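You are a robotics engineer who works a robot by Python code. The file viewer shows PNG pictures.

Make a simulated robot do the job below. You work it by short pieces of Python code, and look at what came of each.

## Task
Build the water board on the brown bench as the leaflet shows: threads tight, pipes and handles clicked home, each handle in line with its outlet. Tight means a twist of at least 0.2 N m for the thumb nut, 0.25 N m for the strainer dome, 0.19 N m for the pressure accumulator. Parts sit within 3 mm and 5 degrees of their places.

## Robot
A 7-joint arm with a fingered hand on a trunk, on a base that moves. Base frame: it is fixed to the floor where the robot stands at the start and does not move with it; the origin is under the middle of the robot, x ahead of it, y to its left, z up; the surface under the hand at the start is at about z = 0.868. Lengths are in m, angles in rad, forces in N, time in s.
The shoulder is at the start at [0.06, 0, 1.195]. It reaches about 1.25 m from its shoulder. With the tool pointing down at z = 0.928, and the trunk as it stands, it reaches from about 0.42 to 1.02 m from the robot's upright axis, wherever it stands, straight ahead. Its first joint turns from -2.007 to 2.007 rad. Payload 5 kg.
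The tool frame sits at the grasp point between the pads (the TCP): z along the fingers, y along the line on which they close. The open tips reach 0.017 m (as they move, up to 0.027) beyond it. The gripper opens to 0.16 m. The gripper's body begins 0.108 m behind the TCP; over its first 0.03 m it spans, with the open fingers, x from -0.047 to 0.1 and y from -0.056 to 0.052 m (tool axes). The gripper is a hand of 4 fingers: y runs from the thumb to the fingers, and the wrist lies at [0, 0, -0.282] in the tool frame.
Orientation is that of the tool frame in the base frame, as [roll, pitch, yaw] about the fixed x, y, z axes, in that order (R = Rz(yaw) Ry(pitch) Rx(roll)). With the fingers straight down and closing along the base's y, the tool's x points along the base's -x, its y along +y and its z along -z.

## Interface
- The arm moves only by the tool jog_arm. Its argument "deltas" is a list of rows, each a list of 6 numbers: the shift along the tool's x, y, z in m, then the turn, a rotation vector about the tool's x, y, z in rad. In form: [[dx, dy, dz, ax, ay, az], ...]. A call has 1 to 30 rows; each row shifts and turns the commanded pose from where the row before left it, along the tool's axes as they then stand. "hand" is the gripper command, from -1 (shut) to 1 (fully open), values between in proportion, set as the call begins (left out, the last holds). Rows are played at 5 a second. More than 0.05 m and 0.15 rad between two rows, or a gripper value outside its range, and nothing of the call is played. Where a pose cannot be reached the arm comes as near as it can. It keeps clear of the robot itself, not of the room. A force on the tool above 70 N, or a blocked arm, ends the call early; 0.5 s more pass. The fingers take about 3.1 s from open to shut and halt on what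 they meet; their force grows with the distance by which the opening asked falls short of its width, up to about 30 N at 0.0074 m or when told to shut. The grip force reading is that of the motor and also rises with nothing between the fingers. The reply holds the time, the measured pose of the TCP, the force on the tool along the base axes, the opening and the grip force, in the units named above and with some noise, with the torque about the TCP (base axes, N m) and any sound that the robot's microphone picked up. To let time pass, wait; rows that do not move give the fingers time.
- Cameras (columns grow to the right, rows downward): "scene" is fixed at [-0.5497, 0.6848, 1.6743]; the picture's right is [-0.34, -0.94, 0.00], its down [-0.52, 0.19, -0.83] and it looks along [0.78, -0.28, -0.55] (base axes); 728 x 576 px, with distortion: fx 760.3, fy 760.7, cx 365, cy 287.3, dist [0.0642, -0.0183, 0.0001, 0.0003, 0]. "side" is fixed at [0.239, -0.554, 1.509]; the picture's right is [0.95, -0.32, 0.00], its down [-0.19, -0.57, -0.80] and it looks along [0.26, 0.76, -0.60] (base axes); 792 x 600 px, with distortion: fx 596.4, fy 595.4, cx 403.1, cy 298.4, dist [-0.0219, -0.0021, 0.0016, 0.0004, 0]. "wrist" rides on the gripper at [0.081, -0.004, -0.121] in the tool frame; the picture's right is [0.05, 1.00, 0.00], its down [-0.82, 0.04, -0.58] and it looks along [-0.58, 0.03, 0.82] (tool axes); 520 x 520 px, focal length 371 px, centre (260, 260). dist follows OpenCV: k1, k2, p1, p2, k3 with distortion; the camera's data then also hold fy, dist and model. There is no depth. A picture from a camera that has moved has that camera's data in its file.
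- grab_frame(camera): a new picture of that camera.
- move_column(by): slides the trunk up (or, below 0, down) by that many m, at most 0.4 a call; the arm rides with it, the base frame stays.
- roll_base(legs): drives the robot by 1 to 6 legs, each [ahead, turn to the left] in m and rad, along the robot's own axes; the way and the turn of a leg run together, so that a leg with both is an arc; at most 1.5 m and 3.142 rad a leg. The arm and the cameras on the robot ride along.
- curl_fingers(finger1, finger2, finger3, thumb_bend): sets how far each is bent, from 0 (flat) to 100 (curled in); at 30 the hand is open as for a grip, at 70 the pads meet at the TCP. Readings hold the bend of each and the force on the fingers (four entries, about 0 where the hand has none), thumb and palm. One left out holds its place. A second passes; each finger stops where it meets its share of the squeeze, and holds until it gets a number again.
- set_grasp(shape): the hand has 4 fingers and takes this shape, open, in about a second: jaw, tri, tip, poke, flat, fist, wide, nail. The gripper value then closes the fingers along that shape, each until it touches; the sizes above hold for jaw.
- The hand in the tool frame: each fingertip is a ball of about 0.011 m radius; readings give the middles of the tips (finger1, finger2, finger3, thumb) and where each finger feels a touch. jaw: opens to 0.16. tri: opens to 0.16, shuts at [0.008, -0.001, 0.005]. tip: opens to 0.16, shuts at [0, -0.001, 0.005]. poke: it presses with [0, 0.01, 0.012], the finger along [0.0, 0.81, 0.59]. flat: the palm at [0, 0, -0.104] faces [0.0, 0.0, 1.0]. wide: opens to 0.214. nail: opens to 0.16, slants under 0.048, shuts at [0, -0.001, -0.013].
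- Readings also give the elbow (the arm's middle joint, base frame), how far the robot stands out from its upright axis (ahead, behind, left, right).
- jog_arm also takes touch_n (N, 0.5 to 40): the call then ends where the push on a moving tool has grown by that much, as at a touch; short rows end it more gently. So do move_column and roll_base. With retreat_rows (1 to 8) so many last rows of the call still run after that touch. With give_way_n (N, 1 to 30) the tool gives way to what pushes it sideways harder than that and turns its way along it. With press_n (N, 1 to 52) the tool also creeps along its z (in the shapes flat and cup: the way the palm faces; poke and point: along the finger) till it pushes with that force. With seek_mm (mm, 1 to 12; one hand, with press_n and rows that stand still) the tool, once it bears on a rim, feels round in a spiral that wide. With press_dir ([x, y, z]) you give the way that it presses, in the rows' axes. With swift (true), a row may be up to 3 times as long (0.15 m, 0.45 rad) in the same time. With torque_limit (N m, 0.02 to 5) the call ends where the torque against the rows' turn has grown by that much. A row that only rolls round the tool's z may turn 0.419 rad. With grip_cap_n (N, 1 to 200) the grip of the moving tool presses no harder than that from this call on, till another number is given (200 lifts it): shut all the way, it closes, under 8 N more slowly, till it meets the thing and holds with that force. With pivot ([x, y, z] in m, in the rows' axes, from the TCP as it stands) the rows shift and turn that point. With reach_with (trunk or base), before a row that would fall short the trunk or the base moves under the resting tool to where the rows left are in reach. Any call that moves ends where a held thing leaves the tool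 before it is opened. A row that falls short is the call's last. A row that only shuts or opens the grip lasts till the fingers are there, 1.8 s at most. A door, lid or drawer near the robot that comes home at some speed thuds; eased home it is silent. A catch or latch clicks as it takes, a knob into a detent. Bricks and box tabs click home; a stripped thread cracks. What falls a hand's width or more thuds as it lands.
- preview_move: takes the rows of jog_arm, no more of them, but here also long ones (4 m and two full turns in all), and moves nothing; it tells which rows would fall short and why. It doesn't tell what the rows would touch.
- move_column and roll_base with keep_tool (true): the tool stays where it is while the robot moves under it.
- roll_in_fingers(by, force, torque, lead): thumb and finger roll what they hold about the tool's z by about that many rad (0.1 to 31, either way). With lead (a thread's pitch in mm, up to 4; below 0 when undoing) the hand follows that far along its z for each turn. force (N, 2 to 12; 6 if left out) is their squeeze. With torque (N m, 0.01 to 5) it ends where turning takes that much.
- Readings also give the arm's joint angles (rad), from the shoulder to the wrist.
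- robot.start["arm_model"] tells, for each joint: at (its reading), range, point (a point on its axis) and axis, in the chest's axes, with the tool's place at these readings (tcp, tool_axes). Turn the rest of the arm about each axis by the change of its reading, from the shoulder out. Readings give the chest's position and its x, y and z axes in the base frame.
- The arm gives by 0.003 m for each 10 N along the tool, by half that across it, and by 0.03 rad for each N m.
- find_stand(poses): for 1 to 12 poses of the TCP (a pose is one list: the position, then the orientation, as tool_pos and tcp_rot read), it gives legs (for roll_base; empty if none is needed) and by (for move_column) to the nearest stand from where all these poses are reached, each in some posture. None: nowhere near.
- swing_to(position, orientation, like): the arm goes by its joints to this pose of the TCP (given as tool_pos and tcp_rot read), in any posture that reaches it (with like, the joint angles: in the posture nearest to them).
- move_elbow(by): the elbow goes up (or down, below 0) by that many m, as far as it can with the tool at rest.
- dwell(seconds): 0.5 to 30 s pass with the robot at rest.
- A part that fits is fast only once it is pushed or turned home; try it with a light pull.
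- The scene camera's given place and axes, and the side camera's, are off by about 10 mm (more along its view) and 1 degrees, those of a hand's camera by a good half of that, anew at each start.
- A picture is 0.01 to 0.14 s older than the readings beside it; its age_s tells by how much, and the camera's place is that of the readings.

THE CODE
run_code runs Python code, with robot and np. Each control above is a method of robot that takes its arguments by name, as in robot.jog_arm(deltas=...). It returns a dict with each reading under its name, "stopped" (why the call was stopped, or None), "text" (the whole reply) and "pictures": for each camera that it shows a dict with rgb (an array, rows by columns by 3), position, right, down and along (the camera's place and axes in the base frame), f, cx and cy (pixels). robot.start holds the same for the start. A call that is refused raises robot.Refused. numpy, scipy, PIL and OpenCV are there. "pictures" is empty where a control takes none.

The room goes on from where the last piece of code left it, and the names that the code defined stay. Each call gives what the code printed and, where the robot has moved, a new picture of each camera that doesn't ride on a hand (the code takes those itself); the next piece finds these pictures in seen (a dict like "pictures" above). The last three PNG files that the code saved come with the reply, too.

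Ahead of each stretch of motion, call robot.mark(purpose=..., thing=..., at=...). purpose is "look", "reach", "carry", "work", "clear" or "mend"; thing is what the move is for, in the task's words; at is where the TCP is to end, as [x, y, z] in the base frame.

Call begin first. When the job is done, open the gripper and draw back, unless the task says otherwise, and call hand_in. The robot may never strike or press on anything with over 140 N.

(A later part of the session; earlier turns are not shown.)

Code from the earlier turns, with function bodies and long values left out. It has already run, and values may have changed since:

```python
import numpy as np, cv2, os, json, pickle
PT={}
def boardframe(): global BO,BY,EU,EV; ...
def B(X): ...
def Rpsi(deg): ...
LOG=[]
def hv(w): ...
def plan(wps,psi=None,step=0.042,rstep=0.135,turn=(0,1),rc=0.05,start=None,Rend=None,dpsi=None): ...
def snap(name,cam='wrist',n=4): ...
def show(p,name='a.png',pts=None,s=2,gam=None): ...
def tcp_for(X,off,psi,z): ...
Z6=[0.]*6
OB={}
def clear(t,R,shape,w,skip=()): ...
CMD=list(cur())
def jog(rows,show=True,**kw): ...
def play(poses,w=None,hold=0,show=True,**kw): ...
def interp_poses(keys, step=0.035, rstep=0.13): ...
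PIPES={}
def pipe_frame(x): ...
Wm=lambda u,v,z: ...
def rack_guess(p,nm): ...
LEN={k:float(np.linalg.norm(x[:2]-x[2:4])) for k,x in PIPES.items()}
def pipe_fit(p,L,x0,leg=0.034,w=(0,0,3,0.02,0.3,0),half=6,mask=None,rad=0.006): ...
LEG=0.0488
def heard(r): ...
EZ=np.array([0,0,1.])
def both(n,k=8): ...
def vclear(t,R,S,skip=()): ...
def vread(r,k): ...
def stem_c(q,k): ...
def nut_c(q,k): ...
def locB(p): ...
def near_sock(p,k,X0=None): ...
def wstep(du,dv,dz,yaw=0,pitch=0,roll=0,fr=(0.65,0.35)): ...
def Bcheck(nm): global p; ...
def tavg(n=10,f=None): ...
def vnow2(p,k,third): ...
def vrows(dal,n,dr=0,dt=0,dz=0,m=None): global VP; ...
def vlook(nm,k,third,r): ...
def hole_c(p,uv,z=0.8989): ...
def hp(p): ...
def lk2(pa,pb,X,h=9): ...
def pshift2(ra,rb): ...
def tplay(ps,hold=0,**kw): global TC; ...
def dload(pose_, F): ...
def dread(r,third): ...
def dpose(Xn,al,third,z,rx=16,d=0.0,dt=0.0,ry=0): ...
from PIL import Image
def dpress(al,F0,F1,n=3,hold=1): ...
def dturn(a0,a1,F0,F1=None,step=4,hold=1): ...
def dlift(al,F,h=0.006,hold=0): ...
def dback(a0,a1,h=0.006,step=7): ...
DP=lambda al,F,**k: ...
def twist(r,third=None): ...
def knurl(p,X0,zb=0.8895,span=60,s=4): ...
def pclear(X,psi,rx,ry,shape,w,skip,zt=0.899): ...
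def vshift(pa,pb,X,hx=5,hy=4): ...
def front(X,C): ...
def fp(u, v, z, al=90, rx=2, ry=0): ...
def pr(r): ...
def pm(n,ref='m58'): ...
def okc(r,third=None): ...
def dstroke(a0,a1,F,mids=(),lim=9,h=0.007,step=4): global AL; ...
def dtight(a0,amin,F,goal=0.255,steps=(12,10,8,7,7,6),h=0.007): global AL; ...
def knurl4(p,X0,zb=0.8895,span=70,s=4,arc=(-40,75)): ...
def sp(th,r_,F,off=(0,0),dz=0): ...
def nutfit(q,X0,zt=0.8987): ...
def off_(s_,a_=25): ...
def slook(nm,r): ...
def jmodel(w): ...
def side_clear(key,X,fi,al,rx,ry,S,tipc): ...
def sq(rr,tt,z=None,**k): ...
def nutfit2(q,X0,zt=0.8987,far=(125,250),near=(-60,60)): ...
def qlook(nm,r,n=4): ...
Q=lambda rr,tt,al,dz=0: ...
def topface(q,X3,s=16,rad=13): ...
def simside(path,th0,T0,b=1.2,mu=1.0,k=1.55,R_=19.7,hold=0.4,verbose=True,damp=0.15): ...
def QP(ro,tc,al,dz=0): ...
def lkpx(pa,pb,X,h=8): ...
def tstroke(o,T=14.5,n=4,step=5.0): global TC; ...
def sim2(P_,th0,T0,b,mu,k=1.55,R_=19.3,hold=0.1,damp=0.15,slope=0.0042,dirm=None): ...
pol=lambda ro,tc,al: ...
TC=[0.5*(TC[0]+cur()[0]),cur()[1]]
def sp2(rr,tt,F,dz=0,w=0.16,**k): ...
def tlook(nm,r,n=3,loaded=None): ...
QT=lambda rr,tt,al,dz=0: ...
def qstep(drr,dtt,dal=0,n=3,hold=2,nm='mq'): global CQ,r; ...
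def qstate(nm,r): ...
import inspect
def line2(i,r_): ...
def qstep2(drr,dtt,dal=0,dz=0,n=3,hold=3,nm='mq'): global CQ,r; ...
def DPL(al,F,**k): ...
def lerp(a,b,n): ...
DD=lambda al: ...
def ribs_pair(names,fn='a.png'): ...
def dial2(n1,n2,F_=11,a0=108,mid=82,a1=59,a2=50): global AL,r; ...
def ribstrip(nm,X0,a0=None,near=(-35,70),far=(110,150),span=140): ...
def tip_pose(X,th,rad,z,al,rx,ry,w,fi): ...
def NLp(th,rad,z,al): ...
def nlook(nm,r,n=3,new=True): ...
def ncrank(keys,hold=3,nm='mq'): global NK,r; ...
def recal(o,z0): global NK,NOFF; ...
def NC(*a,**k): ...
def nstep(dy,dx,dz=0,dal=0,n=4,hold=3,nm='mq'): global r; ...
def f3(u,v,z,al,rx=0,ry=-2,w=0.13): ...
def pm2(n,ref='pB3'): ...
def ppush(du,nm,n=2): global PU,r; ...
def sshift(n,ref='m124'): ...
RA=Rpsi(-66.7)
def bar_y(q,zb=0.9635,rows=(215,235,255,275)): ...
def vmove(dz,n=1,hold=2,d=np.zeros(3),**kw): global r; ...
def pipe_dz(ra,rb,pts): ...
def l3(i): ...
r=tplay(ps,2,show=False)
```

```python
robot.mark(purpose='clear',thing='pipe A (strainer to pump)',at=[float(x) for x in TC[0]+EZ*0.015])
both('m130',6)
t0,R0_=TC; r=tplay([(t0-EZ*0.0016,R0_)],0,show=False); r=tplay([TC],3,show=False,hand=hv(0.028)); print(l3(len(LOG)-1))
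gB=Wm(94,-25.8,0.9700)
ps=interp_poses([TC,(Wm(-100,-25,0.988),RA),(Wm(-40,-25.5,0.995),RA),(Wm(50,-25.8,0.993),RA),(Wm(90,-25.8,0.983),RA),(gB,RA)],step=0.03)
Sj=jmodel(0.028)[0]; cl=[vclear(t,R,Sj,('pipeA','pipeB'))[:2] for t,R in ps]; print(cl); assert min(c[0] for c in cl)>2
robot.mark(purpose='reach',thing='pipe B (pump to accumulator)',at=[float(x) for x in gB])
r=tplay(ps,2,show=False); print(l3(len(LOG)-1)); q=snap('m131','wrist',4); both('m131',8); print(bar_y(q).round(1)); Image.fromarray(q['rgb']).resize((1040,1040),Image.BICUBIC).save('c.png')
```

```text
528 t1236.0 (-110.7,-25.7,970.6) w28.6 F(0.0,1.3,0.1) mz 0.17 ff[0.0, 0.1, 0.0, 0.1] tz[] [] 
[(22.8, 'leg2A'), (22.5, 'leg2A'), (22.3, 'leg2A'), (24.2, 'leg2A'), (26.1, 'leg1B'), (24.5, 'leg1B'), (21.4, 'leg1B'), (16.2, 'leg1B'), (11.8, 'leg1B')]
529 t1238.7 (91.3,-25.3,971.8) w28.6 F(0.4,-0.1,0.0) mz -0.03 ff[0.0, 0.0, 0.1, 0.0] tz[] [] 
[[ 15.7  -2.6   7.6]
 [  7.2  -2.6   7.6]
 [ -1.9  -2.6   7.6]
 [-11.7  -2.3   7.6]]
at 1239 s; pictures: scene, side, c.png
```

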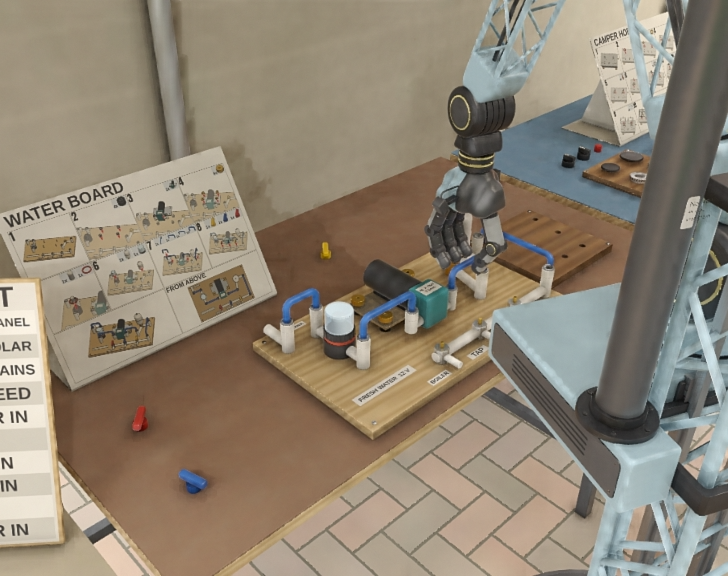

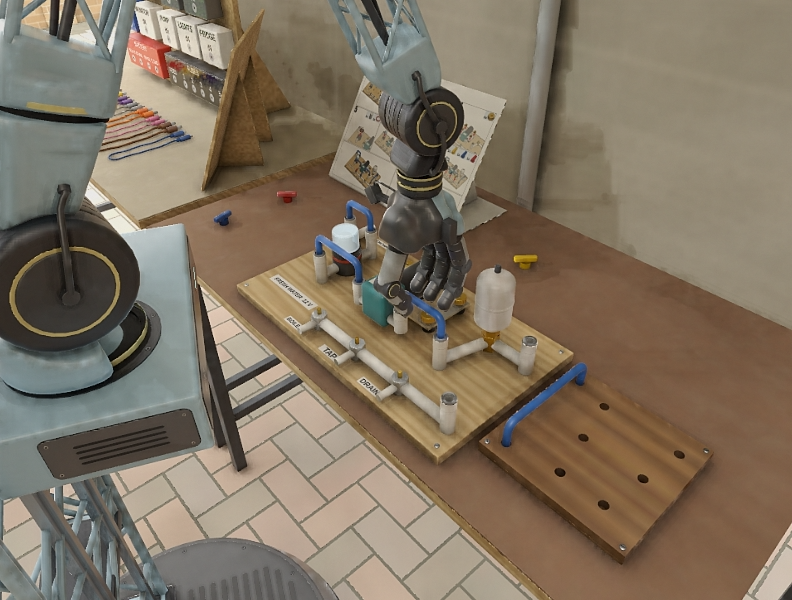

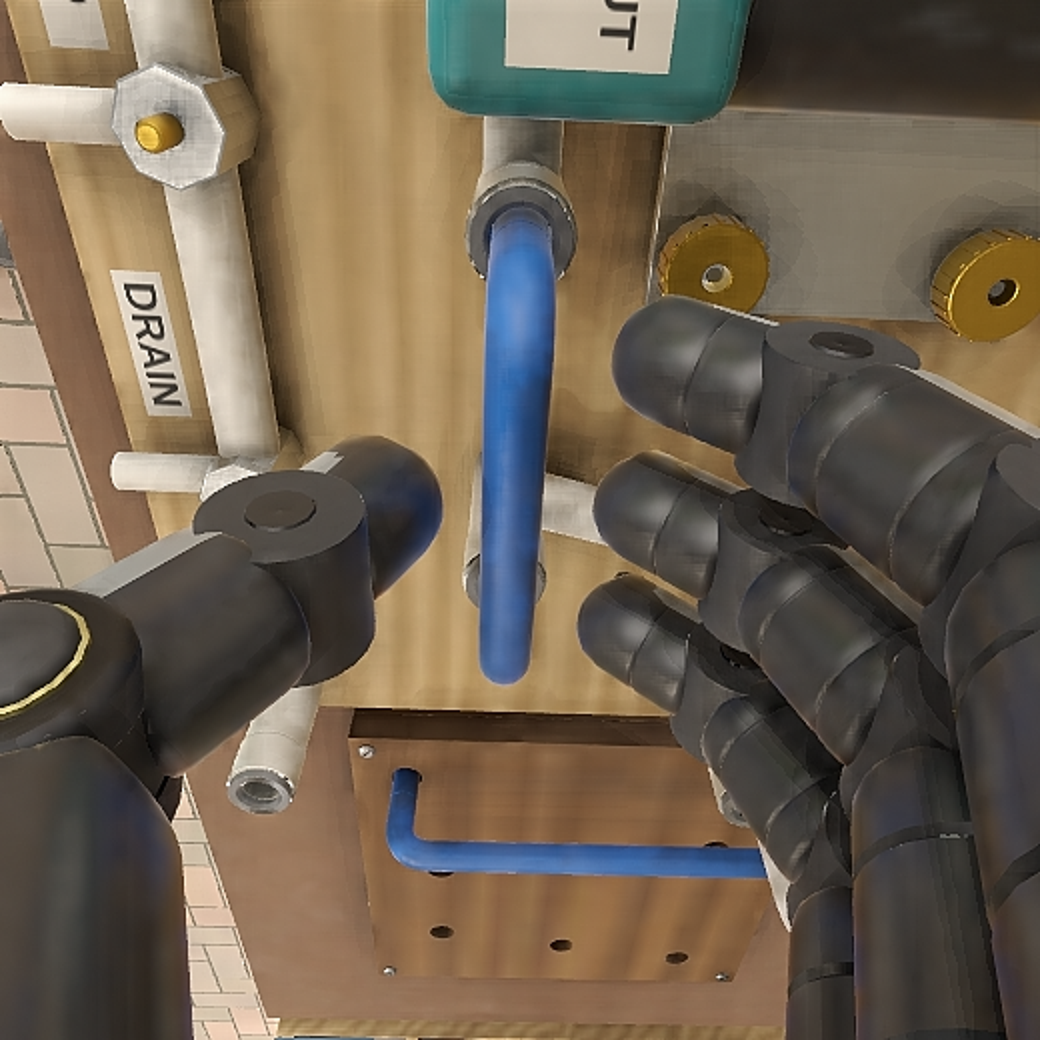

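```python
robot.mark(purpose='work',thing='pipe B (pump to accumulator)',at=[float(x) for x in gB])
F=vmove(-0.8,1,8,d=EU*0.003,hand=-1,grip_cap_n=16); both('m132',8); F=vmove(2.0,2,3); both('m133',8); ptsB=[Wm(56,-27,0.960),Wm(137,-27,0.960),Wm(141,-27,0.95)]; pipe_dz('m132','m133',ptsB)
```

```text
dz -0.8 z 0.9708 Fu -0.1 Fv -0.1 Fz 0.5 (-0.1) w 7.2 [3.7, 4.8, 3.5, 0.0] [] [5.5, 5.9, 6.2, 4.9]
dz 2.0 z 0.9725 Fu -0.4 Fv 0.2 Fz 0.1 (-0.5) w 6.5 [3.4, 4.6, 3.0, 0.1] [] [6.3, 6.2, 6.3, 4.2]
[ 56. -27. 960.] [(2.79, np.float64(0.9)), (1.82, np.float64(0.89))]
[137. -27. 960.] [(2.25, np.float64(0.93)), (3.45, np.float64(0.95))]
[141. -27. 950.] [(0.37, np.float64(0.96)), (3.43, np.float64(0.89))]
at 1242 s; pictures: scene, side
```

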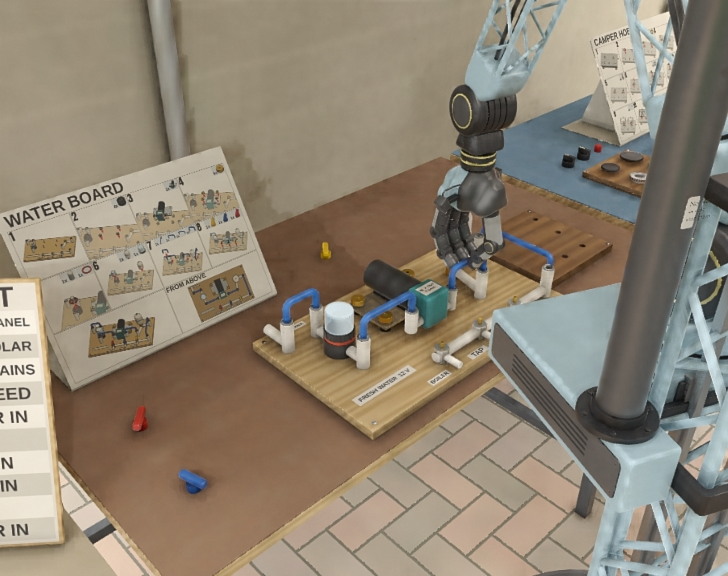

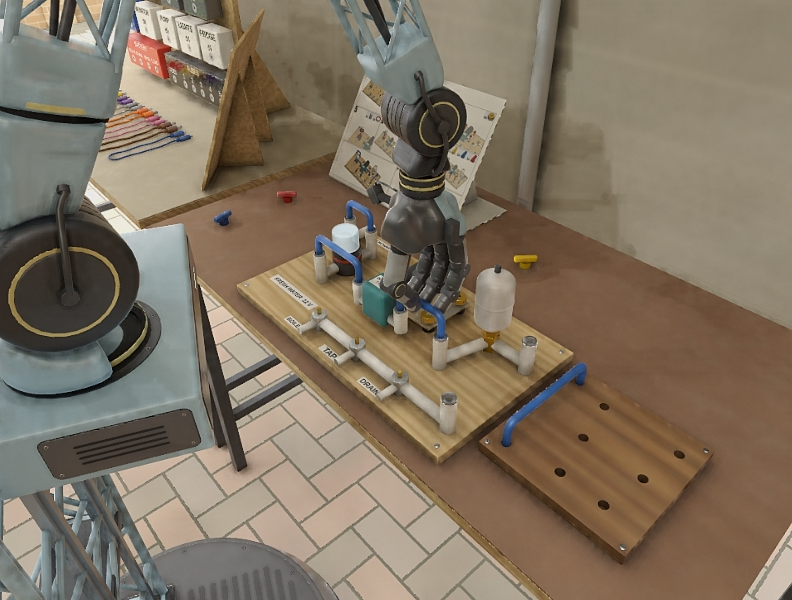

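```python
t0,R0_=TC
r=tplay([(t0+EZ*h/1000,R0_) for h in (3,5.5,5.5,2.5,-0.5,-2.2,-3.5,-4.6,-5.4)],2,show=False); print(l3(len(LOG)-1))
```

```text
532 t1243.9 (97.1,-24.8,969.7) w6.9 F(-2.8,1.4,6.8) mz 6.52 ff[4.6, 5.4, 3.7, 0.0] tz[6, 5, 5, 3] ['heard: snap']
at 1244 s; pictures: scene, side
```

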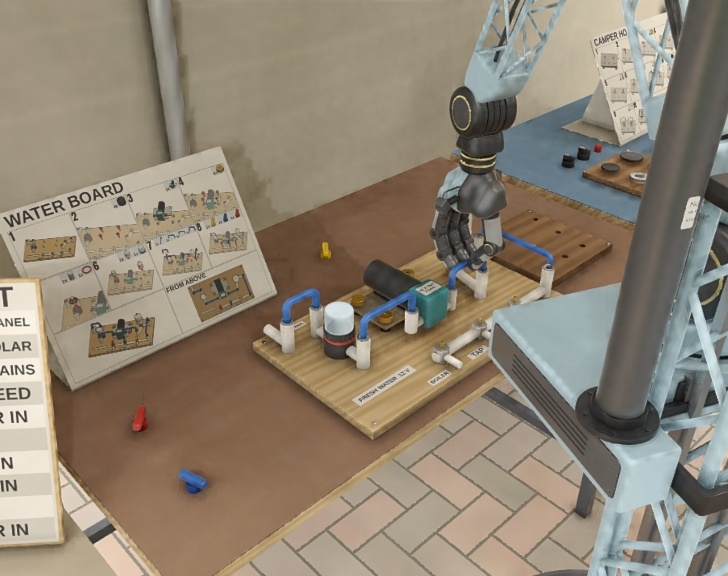

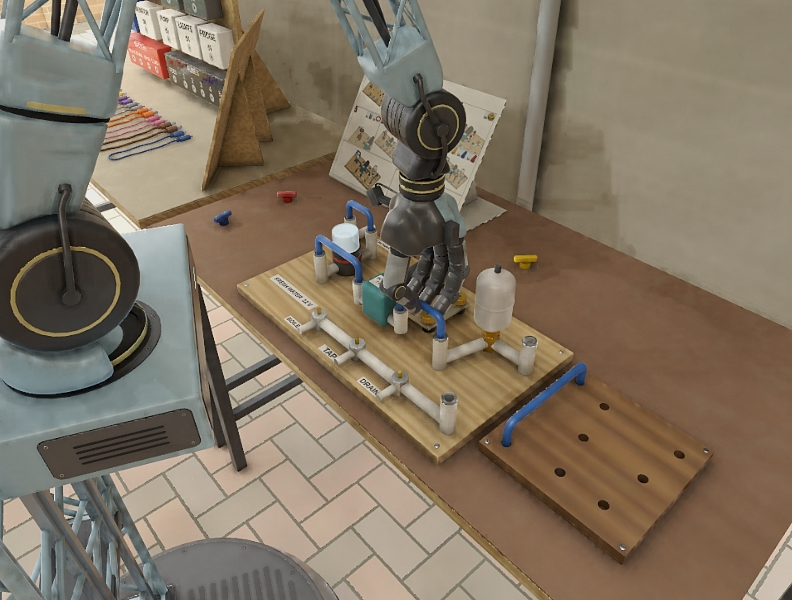

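```python
F=vmove(2.3,2,2,d=-EU*0.0012+EV*0.0005)
if 'pop' not in r['text']:
    F=vmove(float(np.clip((F[2]+3.6)/2.7,0.6,2.0)),2,3)
```

```text
dz 2.3 z 0.9698 Fu -0.1 Fv 0.1 Fz 3.5 (3.3) w 6.9 [4.2, 4.9, 3.5, 0.1] [] [5.5, 5.4, 5.7, 4.3]
dz 2.0 z 0.9698 Fu 0.6 Fv -0.2 Fz -2.4 (-2.0) w 6.9 [3.7, 4.4, 3.0, 0.0] [] [6.2, 5.0, 5.5, 4.7]
at 1246 s; pictures: scene, side
```

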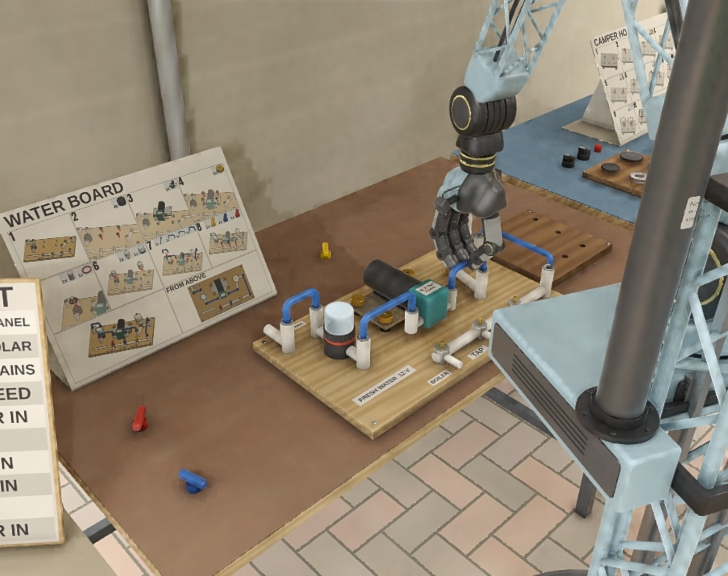

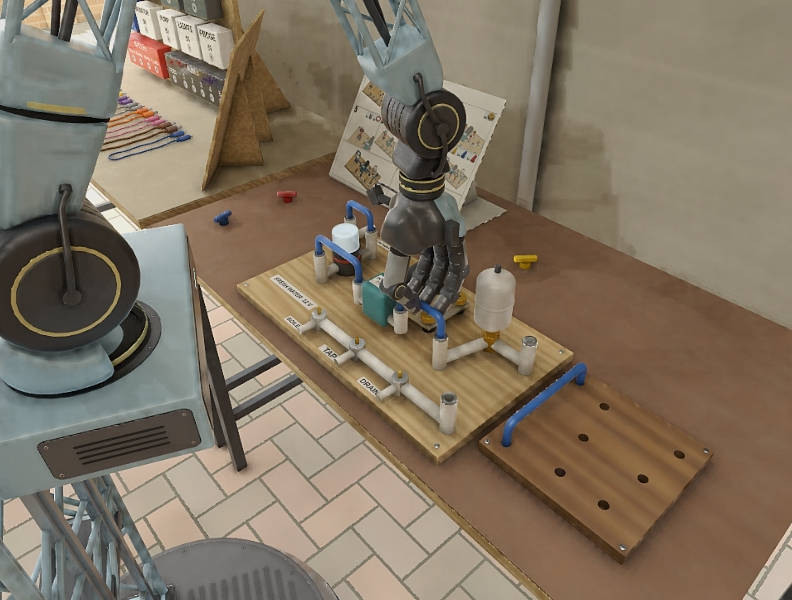

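```python
F=vmove(0.7,1,3)
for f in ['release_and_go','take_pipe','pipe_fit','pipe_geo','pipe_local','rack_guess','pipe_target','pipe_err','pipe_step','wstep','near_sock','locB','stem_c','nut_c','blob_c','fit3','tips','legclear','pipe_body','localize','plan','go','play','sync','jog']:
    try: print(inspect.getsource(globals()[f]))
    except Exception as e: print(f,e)
```

```text
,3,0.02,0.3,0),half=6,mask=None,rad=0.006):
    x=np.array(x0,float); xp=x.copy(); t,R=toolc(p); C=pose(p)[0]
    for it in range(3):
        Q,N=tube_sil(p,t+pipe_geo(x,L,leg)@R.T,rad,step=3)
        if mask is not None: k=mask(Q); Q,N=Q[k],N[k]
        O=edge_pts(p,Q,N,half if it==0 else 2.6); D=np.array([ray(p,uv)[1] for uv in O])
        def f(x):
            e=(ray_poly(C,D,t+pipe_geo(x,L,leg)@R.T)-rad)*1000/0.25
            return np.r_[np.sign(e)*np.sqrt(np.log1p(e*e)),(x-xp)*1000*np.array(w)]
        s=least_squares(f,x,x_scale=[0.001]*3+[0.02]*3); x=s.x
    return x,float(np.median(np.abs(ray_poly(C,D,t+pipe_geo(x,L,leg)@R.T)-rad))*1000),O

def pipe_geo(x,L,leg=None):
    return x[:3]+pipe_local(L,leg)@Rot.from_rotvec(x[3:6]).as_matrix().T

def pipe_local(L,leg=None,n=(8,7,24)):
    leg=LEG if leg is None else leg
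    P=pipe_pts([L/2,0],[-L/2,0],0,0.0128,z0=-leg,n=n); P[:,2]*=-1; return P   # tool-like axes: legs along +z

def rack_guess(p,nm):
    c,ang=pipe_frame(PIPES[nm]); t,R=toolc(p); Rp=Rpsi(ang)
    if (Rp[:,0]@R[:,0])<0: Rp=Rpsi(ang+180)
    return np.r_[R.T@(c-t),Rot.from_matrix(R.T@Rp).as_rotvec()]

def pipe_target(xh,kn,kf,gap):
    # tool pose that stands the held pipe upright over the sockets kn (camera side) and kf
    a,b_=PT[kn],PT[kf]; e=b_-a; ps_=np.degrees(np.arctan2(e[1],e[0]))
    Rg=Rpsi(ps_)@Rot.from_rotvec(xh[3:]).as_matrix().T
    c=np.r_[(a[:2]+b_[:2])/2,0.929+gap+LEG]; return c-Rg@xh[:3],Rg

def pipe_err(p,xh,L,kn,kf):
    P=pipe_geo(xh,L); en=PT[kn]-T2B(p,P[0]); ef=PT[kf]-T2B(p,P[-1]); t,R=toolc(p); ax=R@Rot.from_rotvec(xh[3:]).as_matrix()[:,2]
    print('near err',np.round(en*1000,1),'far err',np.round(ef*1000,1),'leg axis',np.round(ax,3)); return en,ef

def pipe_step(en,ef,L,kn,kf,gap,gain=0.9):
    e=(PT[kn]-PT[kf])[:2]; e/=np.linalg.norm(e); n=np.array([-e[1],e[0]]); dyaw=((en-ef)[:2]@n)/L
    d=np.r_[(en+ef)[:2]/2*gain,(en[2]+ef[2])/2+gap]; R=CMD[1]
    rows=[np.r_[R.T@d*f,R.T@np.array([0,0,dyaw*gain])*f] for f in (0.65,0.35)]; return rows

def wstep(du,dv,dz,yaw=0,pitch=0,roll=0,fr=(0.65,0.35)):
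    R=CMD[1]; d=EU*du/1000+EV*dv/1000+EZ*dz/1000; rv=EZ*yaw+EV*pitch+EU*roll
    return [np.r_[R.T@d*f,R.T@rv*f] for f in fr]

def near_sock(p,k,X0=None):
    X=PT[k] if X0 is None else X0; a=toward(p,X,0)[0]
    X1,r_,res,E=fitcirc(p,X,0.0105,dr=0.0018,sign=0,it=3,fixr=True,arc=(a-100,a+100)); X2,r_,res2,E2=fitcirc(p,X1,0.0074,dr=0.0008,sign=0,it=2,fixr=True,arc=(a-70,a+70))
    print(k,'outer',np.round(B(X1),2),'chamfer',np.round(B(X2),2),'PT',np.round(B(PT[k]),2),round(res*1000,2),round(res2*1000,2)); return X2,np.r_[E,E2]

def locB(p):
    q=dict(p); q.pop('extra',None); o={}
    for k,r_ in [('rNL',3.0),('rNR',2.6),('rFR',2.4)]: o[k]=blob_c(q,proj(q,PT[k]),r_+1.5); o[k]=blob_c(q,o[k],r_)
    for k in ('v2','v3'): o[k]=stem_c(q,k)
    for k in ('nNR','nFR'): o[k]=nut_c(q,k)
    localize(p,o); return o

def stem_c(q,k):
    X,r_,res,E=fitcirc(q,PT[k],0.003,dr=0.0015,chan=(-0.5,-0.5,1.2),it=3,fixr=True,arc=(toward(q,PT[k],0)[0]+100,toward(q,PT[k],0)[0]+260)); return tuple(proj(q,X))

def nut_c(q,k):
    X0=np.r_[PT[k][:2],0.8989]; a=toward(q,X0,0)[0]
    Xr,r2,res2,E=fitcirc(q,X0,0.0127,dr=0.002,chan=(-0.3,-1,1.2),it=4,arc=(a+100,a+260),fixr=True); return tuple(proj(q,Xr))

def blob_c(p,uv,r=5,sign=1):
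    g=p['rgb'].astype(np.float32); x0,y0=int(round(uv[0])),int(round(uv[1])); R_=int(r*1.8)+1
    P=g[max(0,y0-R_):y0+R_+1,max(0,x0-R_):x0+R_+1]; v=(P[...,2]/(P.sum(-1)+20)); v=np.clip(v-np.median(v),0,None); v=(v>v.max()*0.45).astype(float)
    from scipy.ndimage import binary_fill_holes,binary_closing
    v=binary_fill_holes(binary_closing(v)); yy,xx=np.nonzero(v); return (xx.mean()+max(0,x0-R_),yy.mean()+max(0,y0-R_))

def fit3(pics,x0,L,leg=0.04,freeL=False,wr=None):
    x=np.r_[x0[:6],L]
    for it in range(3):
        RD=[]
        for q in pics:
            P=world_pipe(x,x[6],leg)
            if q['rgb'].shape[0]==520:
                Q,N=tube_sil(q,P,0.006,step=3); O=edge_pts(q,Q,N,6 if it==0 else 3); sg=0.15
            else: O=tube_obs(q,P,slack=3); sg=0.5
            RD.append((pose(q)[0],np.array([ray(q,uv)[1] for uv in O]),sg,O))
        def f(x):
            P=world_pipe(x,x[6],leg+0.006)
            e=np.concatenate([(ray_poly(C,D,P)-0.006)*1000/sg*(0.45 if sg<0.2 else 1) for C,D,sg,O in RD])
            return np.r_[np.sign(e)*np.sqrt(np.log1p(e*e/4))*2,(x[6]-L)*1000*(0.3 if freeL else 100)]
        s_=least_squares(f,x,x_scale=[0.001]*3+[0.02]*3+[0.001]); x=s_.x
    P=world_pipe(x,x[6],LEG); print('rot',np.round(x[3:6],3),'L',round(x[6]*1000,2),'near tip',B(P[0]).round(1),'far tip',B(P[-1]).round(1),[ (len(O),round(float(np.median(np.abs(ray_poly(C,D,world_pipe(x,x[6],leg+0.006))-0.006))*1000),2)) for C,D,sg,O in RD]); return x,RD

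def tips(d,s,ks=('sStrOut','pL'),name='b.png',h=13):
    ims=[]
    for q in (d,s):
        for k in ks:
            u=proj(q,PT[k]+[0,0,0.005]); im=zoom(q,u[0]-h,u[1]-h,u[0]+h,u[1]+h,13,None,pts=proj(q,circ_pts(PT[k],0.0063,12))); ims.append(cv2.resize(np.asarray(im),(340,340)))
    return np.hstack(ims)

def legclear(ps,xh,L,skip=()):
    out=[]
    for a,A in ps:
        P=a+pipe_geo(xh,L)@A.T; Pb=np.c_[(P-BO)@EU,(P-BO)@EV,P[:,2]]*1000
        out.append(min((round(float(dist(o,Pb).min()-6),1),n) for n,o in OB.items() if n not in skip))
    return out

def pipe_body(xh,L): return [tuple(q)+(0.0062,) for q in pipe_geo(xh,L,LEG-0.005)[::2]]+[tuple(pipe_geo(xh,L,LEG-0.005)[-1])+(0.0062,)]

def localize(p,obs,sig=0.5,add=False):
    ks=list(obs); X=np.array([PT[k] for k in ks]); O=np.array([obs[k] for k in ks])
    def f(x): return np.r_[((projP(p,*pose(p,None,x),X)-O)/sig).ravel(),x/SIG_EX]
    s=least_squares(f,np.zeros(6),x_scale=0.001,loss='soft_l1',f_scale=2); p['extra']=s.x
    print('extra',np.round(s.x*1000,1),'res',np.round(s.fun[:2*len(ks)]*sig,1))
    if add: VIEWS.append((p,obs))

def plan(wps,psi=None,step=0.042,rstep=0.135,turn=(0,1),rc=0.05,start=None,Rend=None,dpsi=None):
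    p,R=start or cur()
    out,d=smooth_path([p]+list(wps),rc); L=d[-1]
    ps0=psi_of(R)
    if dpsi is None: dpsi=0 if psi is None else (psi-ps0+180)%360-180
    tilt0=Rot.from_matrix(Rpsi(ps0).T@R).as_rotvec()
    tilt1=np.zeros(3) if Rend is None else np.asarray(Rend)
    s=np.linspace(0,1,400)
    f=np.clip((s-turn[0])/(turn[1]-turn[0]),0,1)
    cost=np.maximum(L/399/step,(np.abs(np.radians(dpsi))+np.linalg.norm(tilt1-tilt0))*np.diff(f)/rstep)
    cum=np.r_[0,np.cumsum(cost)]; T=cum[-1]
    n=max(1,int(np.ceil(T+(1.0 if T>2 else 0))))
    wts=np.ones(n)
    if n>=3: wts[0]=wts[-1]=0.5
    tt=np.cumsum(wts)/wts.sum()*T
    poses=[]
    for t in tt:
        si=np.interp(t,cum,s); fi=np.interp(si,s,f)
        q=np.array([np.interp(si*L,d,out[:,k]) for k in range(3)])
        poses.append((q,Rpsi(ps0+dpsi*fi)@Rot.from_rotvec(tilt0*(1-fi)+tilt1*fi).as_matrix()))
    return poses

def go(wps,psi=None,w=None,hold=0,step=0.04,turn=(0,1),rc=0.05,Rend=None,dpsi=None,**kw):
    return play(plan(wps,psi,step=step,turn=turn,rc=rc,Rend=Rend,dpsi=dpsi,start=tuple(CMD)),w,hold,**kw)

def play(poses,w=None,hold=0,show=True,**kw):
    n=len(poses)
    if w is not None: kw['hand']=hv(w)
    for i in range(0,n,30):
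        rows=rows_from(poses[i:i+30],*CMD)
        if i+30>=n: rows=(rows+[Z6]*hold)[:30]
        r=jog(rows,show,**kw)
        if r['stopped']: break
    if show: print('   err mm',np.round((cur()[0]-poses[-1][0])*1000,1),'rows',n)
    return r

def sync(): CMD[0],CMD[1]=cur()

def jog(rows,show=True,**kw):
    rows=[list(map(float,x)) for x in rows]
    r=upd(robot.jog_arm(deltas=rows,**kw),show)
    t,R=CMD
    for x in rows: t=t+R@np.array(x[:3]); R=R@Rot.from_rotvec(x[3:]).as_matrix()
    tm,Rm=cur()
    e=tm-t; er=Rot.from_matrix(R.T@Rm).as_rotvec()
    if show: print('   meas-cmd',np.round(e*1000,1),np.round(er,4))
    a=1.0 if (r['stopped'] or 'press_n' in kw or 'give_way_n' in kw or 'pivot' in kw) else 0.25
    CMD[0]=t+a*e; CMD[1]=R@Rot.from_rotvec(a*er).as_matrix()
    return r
at 1247 s; pictures: scene, side
```

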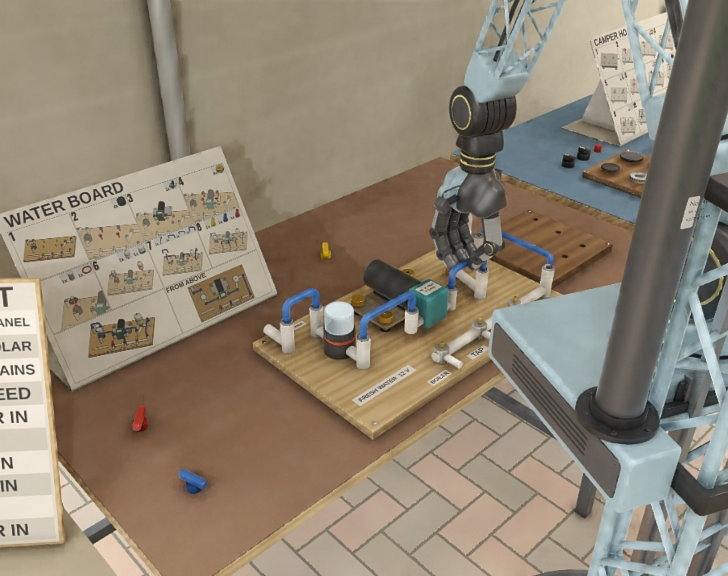

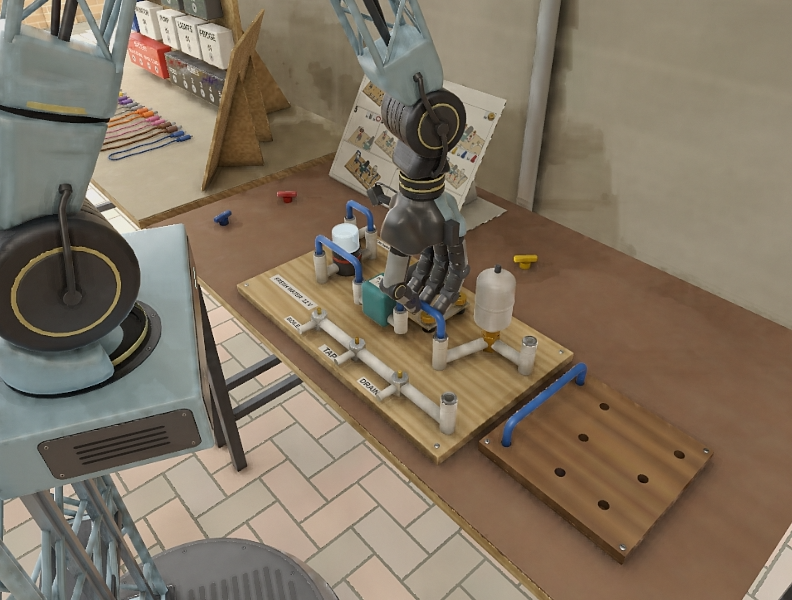

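```python
print(l3(len(LOG)-1))
print(PIPES['L'],LEG,LEN); print([k for k in PT]); print([k for k in OB])
for i in range(245,254): print(l3(i))
for i in range(346,360): print(l3(i))
```

```text
535 t1246.8 (95.0,-24.8,970.1) w6.8 F(0.5,-0.9,-5.6) mz -5.26 ff[3.0, 4.0, 2.6, 0.0] tz[6, 7, 6, 6] [] 
[ 0.5292 -0.1119  0.685  -0.0449  0.9077  0.013   0.0058] 0.0488 {'C': 0.06514437280079621, 'B': 0.08970004576990884, 'A': 0.1148613234533759, 'L': 0.16959537037937306}
['acc', 'bFL', 'bFR', 'bNL', 'bNR', 'dome', 'f1', 'f2', 'f3', 'f4', 'n1', 'n2', 'n3', 'n4', 'pA', 'pB', 'rFL', 'rFR', 'rNL', 'rNR', 'ring', 'sAccIn', 'sAccOut', 'sMan', 'sStrIn', 'sStrOut', 'sTank', 'scr', 'stFL', 'stFR', 'stNL', 'stNR', 'str', 'tee', 'v1', 'v2', 'v3', 'tA1', 'tA2', 'tA3', 'tAt', 't01', 't02', 't03', 't0t', 'h1', 'h2', 'h3', 'h4', 'red1', 'red2', 'yel1', 'yel2', 'blue1', 'blue2', 'motorEnd', 'label', 'L1', 'L2', 'A1', 'A2', 'B1', 'B2', 'C1', 'C2', 'f1o', 'f3o', 'stFLb', 'stNLb', 'hNL', 'pL', 'tNL', 'tFL', 'tFR', 'pL2', 'pR2', 'stNRl', 'pL_old', 'pR2_old', 'nNR', 'nFR', 'nNL', 'nFL']
['sTank', 'sStrIn', 'sStrOut', 'sAccIn', 'sAccOut', 'sMan', 'stFL', 'stNL', 'stFR', 'stNR', 'v1', 'v1s', 'v2', 'v2s', 'v3', 'v3s', 'str', 'neck', 'tee', 'teen', 'strpipe', 'tankpipe', 'accp1', 'accp2', 'man', 'v1o', 'v2o', 'v3o', 'red', 'yel', 'blue', 'pipeL', 'leg1L', 'leg2L', 'board', 'rack', 'wall', 'leafbase', 'leaflet', 'wallpipe', 'motor', 'motorend', 'head', 'plate', 'pL', 'pR', 'pLp', 'oring', 'screen', 'acc', 'accv', 'dome', 'collar', 'pipeC', 'leg1C', 'leg2C', 'pipeA', 'leg1A', 'leg2A', 'pipeB', 'leg1B', 'leg2B']
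245 t725.2 (420.2,-49.6,916.5) w28.6 F(-0.5,0.0,0.6) mz -0.27 ff[0.0, 0.0, 0.0, 0.0] tz[] [] 
246 t725.9 (419.8,-49.6,915.0) w28.6 F(0.1,-0.4,0.0) mz -0.15 ff[0.0, 0.0, 0.0, 0.0] tz[] [] 
247 t727.8 (420.0,-49.7,915.1) w7.9 F(0.0,0.5,1.7) mz 0.4 ff[2.8, 3.7, 2.7, 0.1] tz[8, 7, 9, 6] [] 
248 t729.3 (420.1,-51.9,977.8) w8.5 F(0.2,-0.4,0.1) mz None ff[2.7, 3.8, 2.6, 0.1] tz[8, 7, 8, 6] [] 
249 t733.4 (-196.5,96.1,995.3) w8.6 F(0.1,0.3,-0.2) mz -0.35 ff[2.5, 4.1, 2.3, 0.0] tz[7, 7, 7, 6] [] 
250 t734.2 (-196.1,93.7,989.9) w8.6 F(-0.1,-0.9,-0.4) mz -0.33 ff[2.6, 4.1, 2.3, 0.0] tz[8, 7, 8, 6] [] 
251 t736.1 (-197.6,94.8,979.9) w7.8 F(0.2,-0.4,-0.8) mz None ff[2.3, 3.3, 2.6, 0.0] tz[8, 8, 8, 6] [] stopped in row 7: the force on
252 t736.7 (-197.8,94.9,980.0) w7.1 F(0.6,-0.1,-2.0) mz -1.5 ff[6.1, 7.2, 6.4, 0.0] tz[8, 7, 8, 7] [] 
253 t738.9 (-198.5,95.1,971.1) w8.8 F(1.4,-0.7,4.4) mz None ff[7.3, 8.3, 8.3, 0.1] tz[8, 8, 6, 6] ['heard: snap'] stopped in row 8: the force on
346 t896.9 (-108.8,-24.1,992.6) w26.5 F(0.5,0.9,-0.3) mz -0.07 ff[0.1, 0.0, 0.0, 0.1] tz[] [] 
347 t897.9 (-109.6,-26.4,971.4) w26.7 F(0.7,0.1,-0.2) mz None ff[0.0, 0.0, 0.0, 0.0] tz[] [] 
348 t899.6 (-109.7,-25.9,971.4) w5.4 F(-0.3,2.4,0.7) mz 0.42 ff[6.0, 4.0, 5.7, 0.1] tz[8, 7, 9, 7] [] 
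349 t901.3 (-109.8,-25.8,971.3) w5.4 F(-0.4,1.1,2.4) mz None ff[6.5, 4.1, 5.9, 0.0] tz[8, 8, 8, 8] [] stopped in row 6: the force on
350 t902.5 (-108.5,-25.5,972.3) w5.2 F(1.0,0.6,-4.3) mz -4.54 ff[5.2, 3.4, 4.9, 0.1] tz[8, 8, 8, 8] [] 
351 t904.0 (-110.3,-25.4,1002.2) w27.7 F(-0.4,-0.2,0.2) mz None ff[0.1, 0.0, 0.0, 0.1] tz[] [] 
352 t907.3 (422.1,18.3,937.6) w27.5 F(-0.1,0.7,-0.1) mz -0.7 ff[0.1, 0.0, 0.0, 0.0] tz[] [] 
353 t908.2 (419.7,17.4,915.9) w27.5 F(1.0,-0.4,0.4) mz None ff[0.0, 0.0, 0.0, 0.1] tz[] [] 
354 t910.4 (419.6,17.4,916.1) w7.3 F(0.6,0.2,0.3) mz 0.05 ff[5.4, 5.8, 5.7, 0.0] tz[8, 8, 8, 7] [] 
355 t912.0 (420.1,18.4,981.1) w7.3 F(0.7,-0.2,-0.3) mz None ff[5.4, 5.6, 5.6, 0.0] tz[8, 8, 8, 7] [] 
356 t914.7 (98.4,-29.2,995.7) w6.4 F(0.1,0.6,0.0) mz -0.34 ff[5.2, 5.3, 5.4, 0.1] tz[8, 8, 7, 7] [] 
357 t915.6 (99.3,-26.4,990.0) w6.4 F(0.0,0.5,-0.6) mz -0.04 ff[5.1, 5.3, 5.4, 0.1] tz[9, 8, 8, 6] [] 
358 t916.9 (97.8,-26.9,985.2) w0.2 F(-0.5,0.1,1.2) mz None ff[0.1, 0.0, 0.0, 0.0] tz[] [] stopped in row 5: the held thi
359 t918.8 (97.6,-28.4,971.1) w20.8 F(-0.0,-1.1,0.6) mz None ff[0.0, 0.0, 0.0, 0.0] tz[] []
at 1247 s; pictures: none, as the robot has not moved
```

```python
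robot.mark(purpose='clear',thing='pipe B (pump to accumulator)',at=[float(x) for x in TC[0]+EZ*0.025])
t0,R0_=TC; r=tplay([(t0-EZ*0.0018,R0_)],0,show=False); t0=TC[0]
r=tplay([TC,TC,(t0+EZ*0.002,R0_),(t0+EZ*0.010,R0_),(t0+EZ*0.024,R0_)],0,show=False,hand=hv(0.028)); print(l3(len(LOG)-1))
CMD[0],CMD[1]=TC[0].copy(),TC[1].copy()
c,ang=pipe_frame(PIPES['L']); PSI=ang; print(PSI,B(c)); OFFL=0.014
tg=tcp_for(c,(-OFFL,-0.0022),PSI,0.938); print(B(tg),clear(np.r_[tg[:2],0.9135],Rpsi(PSI),'jaw',0.028,('pipeL','leg1L','leg2L')))
ps=plan([Wm(150,-55,1.012),Wm(240,-50,1.005),tg+EZ*0.035,tg],PSI,start=tuple(CMD),step=0.04,rc=0.05,turn=(0.05,0.85))
Sj=jmodel(0.028)[0]; cl=[vclear(t,R,Sj,())[:2] for t,R in ps]; print(cl); assert min(x[0] for x in cl)>5
robot.mark(purpose='reach',thing='long pipe (accumulator to manifold)',at=[float(tg[0]),float(tg[1]),0.9135])
r=play(ps,hold=2); print(heard(r))
p=snap('pL1',n=4); g=rack_guess(p,'L'); x,res,O=pipe_fit(p,LEN['L'],g,leg=0.037,w=(0,0,1.0,1,1,0)); print(np.round(g*1000,1),np.round(x*1000,1),res,len(O)); show(p,'a.png',pts=O)
```

```text
537 t1249.7 (94.3,-24.5,992.7) w27.3 F(-0.2,-0.0,0.2) mz None ff[0.0, 0.1, 0.1, 0.1] tz[] [] 
23.25344074051172 [310.6037  17.2222 907.7175]
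[308.3915   3.2241 938.    ] (17.0, 'sAccOut')
[(16.4, 'pipeB'), (16.2, 'pipeB'), (19.4, 'pipeB'), (22.4, 'pipeB'), (27.0, 'pipeB'), (31.7, 'pipeB'), (35.3, 'acc'), (38.0, 'acc'), (40.5, 'acc'), (42.2, 'acc'), (43.9, 'acc'), (45.4, 'acc'), (31.0, 'pipeL'), (15.9, 'pipeL')]
t 1253.2 p [ 0.5928 -0.0805  0.9395] psi 23.2 z [ 0.0025  0.0017 -1.    ] F [0.6, -0.7, -0.1] T [-0.01, 0.02, -0.02] w 0.0273 g 0.1 stop: None
   extra {'mean force': [0.55, -0.02, -0.3], "joints allow a turn about the tool's z of": [6.109, -1.92], 'stops so far': '1, the hardest at 86 N'}
   meas-cmd [-0.6  1.4  1.5] [-0.0006 -0.003   0.0013]
   err mm [-0.6  1.4  1.5] rows 14
['stops so far: 1, the hardest at 86 N']
[-14.3  -5.5  31.4   2.5   1.1  -0.4] [-14.2  -4.4  32.2   2.4   1.7   1. ] 0.11667709721009016 246
at 1253 s; pictures: scene, side, a.png
```

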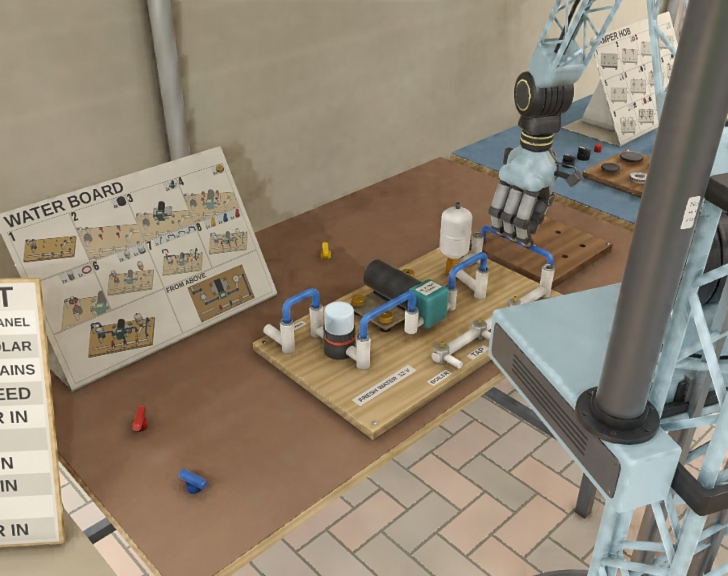

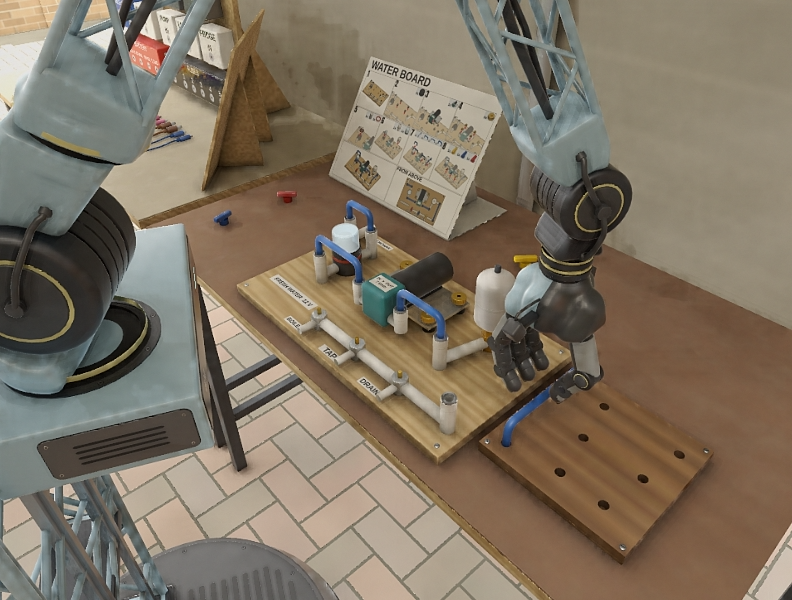

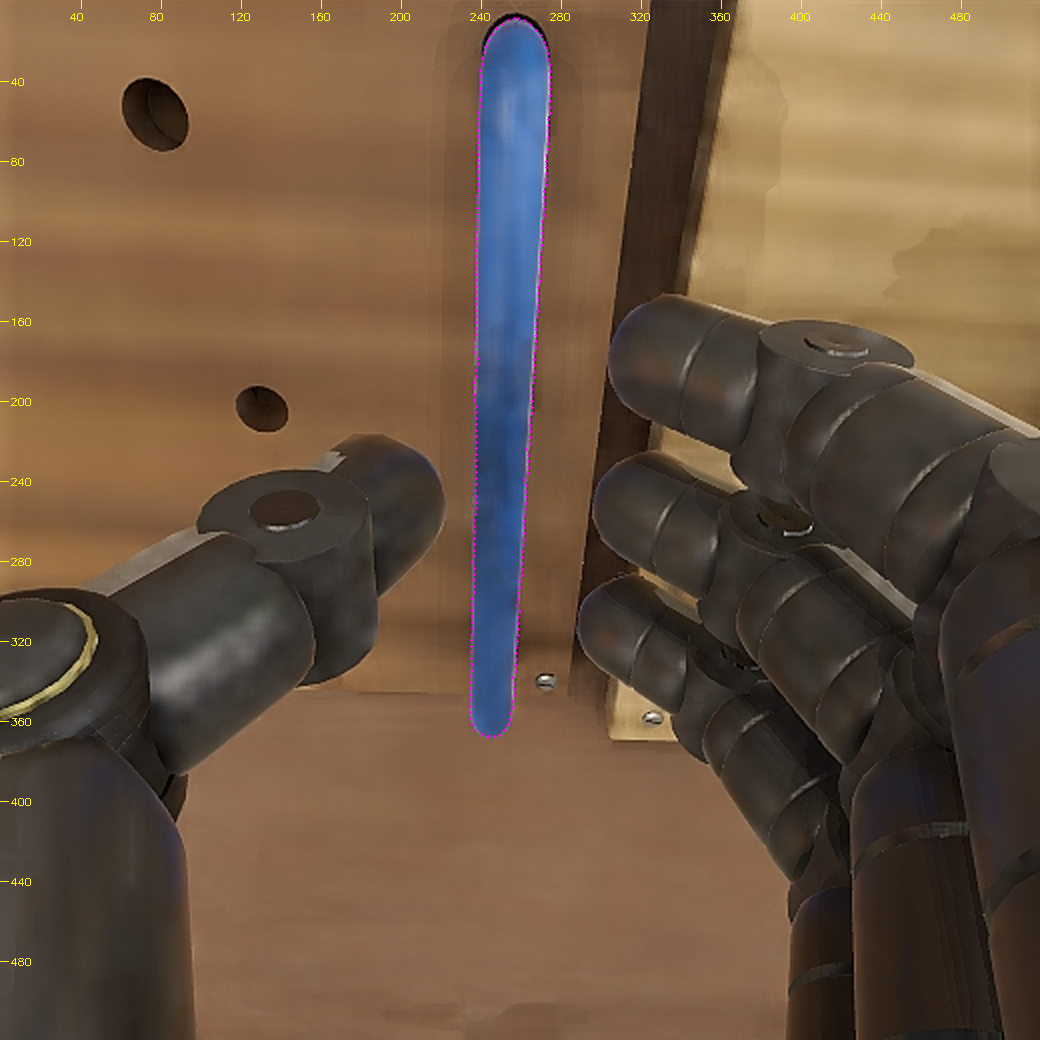

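```python
OFFL=0.022
d=np.array([x[0]+OFFL,(x[1]+0.0024)*0.9,x[2]-0.0052]); print(d)
r=jog([np.r_[d*0.5,0,0,0],np.r_[d*0.35,0,0,0],np.r_[d*0.15,0,0,0],Z6,Z6])
p=snap('pL2',n=3); x,res,O=pipe_fit(p,LEN['L'],[-OFFL,-0.0024,0.0052,0,0,0],leg=0.037,w=(0,0,0.7,1,1,0)); print('straddle',np.round(x*1000,1),res)
assert abs(x[1]+0.0024)<0.002 and abs(x[2]-0.0052)<0.002
r=jog([Z6]*7,hand=-1,grip_cap_n=18); print(l3(len(LOG)-1))
p=snap('pL2b',n=3); x,res,O=pipe_fit(p,LEN['L'],x,leg=0.037,w=(0,0,0.7,0.1,0.1,0)); print('gripped',np.round(x*1000,1),res); show(p,'a.png',pts=O)
```

```text
[ 0.0078 -0.0018  0.027 ]
t 1254.2 p [ 0.5879 -0.0861  0.9142] psi 23.2 z [ 0.0025  0.0017 -1.    ] F [0.2, -0.6, -0.6] T [-0.01, 0.03, -0.02] w 0.0273 g 0.2 stop: None
   extra {'mean force': [0.17, -0.2, -0.11], "joints allow a turn about the tool's z of": [6.109, -1.92], 'stops so far': '1, the hardest at 86 N'}
   meas-cmd [1.1 0.2 2.8] [-0.0004 -0.0023  0.0009]
straddle [-20.9  -1.5   6.2   0.    0.1   1.9] 0.12342148366854865
t 1256.4 p [ 0.588  -0.086   0.9142] psi 23.1 z [ 0.0025  0.0017 -1.    ] F [-0.9, -0.5, -0.3] T [0.02, -0.02, -0.01] w 0.0058 g 17.9 stop: None
   extra {'mean force': [-0.05, 0.11, 0.15], 'touch': [[0.0298, 0.0051, 0.0071], [-0.0002, 0.0047, 0.0079], [-0.0298, 0.0059, 0.0063], [0.0003, -0.007, 0.0068]], "joints allow a turn about the tool's z of": [6.109, -1.92], 'stops so far': '1, the hardest at 86 N'}
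   meas-cmd [0.9 0.2 2.1] [-0.0003 -0.0017  0.0027]
540 t1256.4 (310.0,-3.3,914.2) w5.8 F(0.1,-1.0,-0.3) mz 0.15 ff[5.5, 7.2, 4.4, 0.1] tz[7, 8, 6, 7] [] 
gripped [-21.   -1.4   6.4  -3.1   1.  -10.6] 0.13043009759585583
at 1256 s; pictures: scene, side, a.png
```

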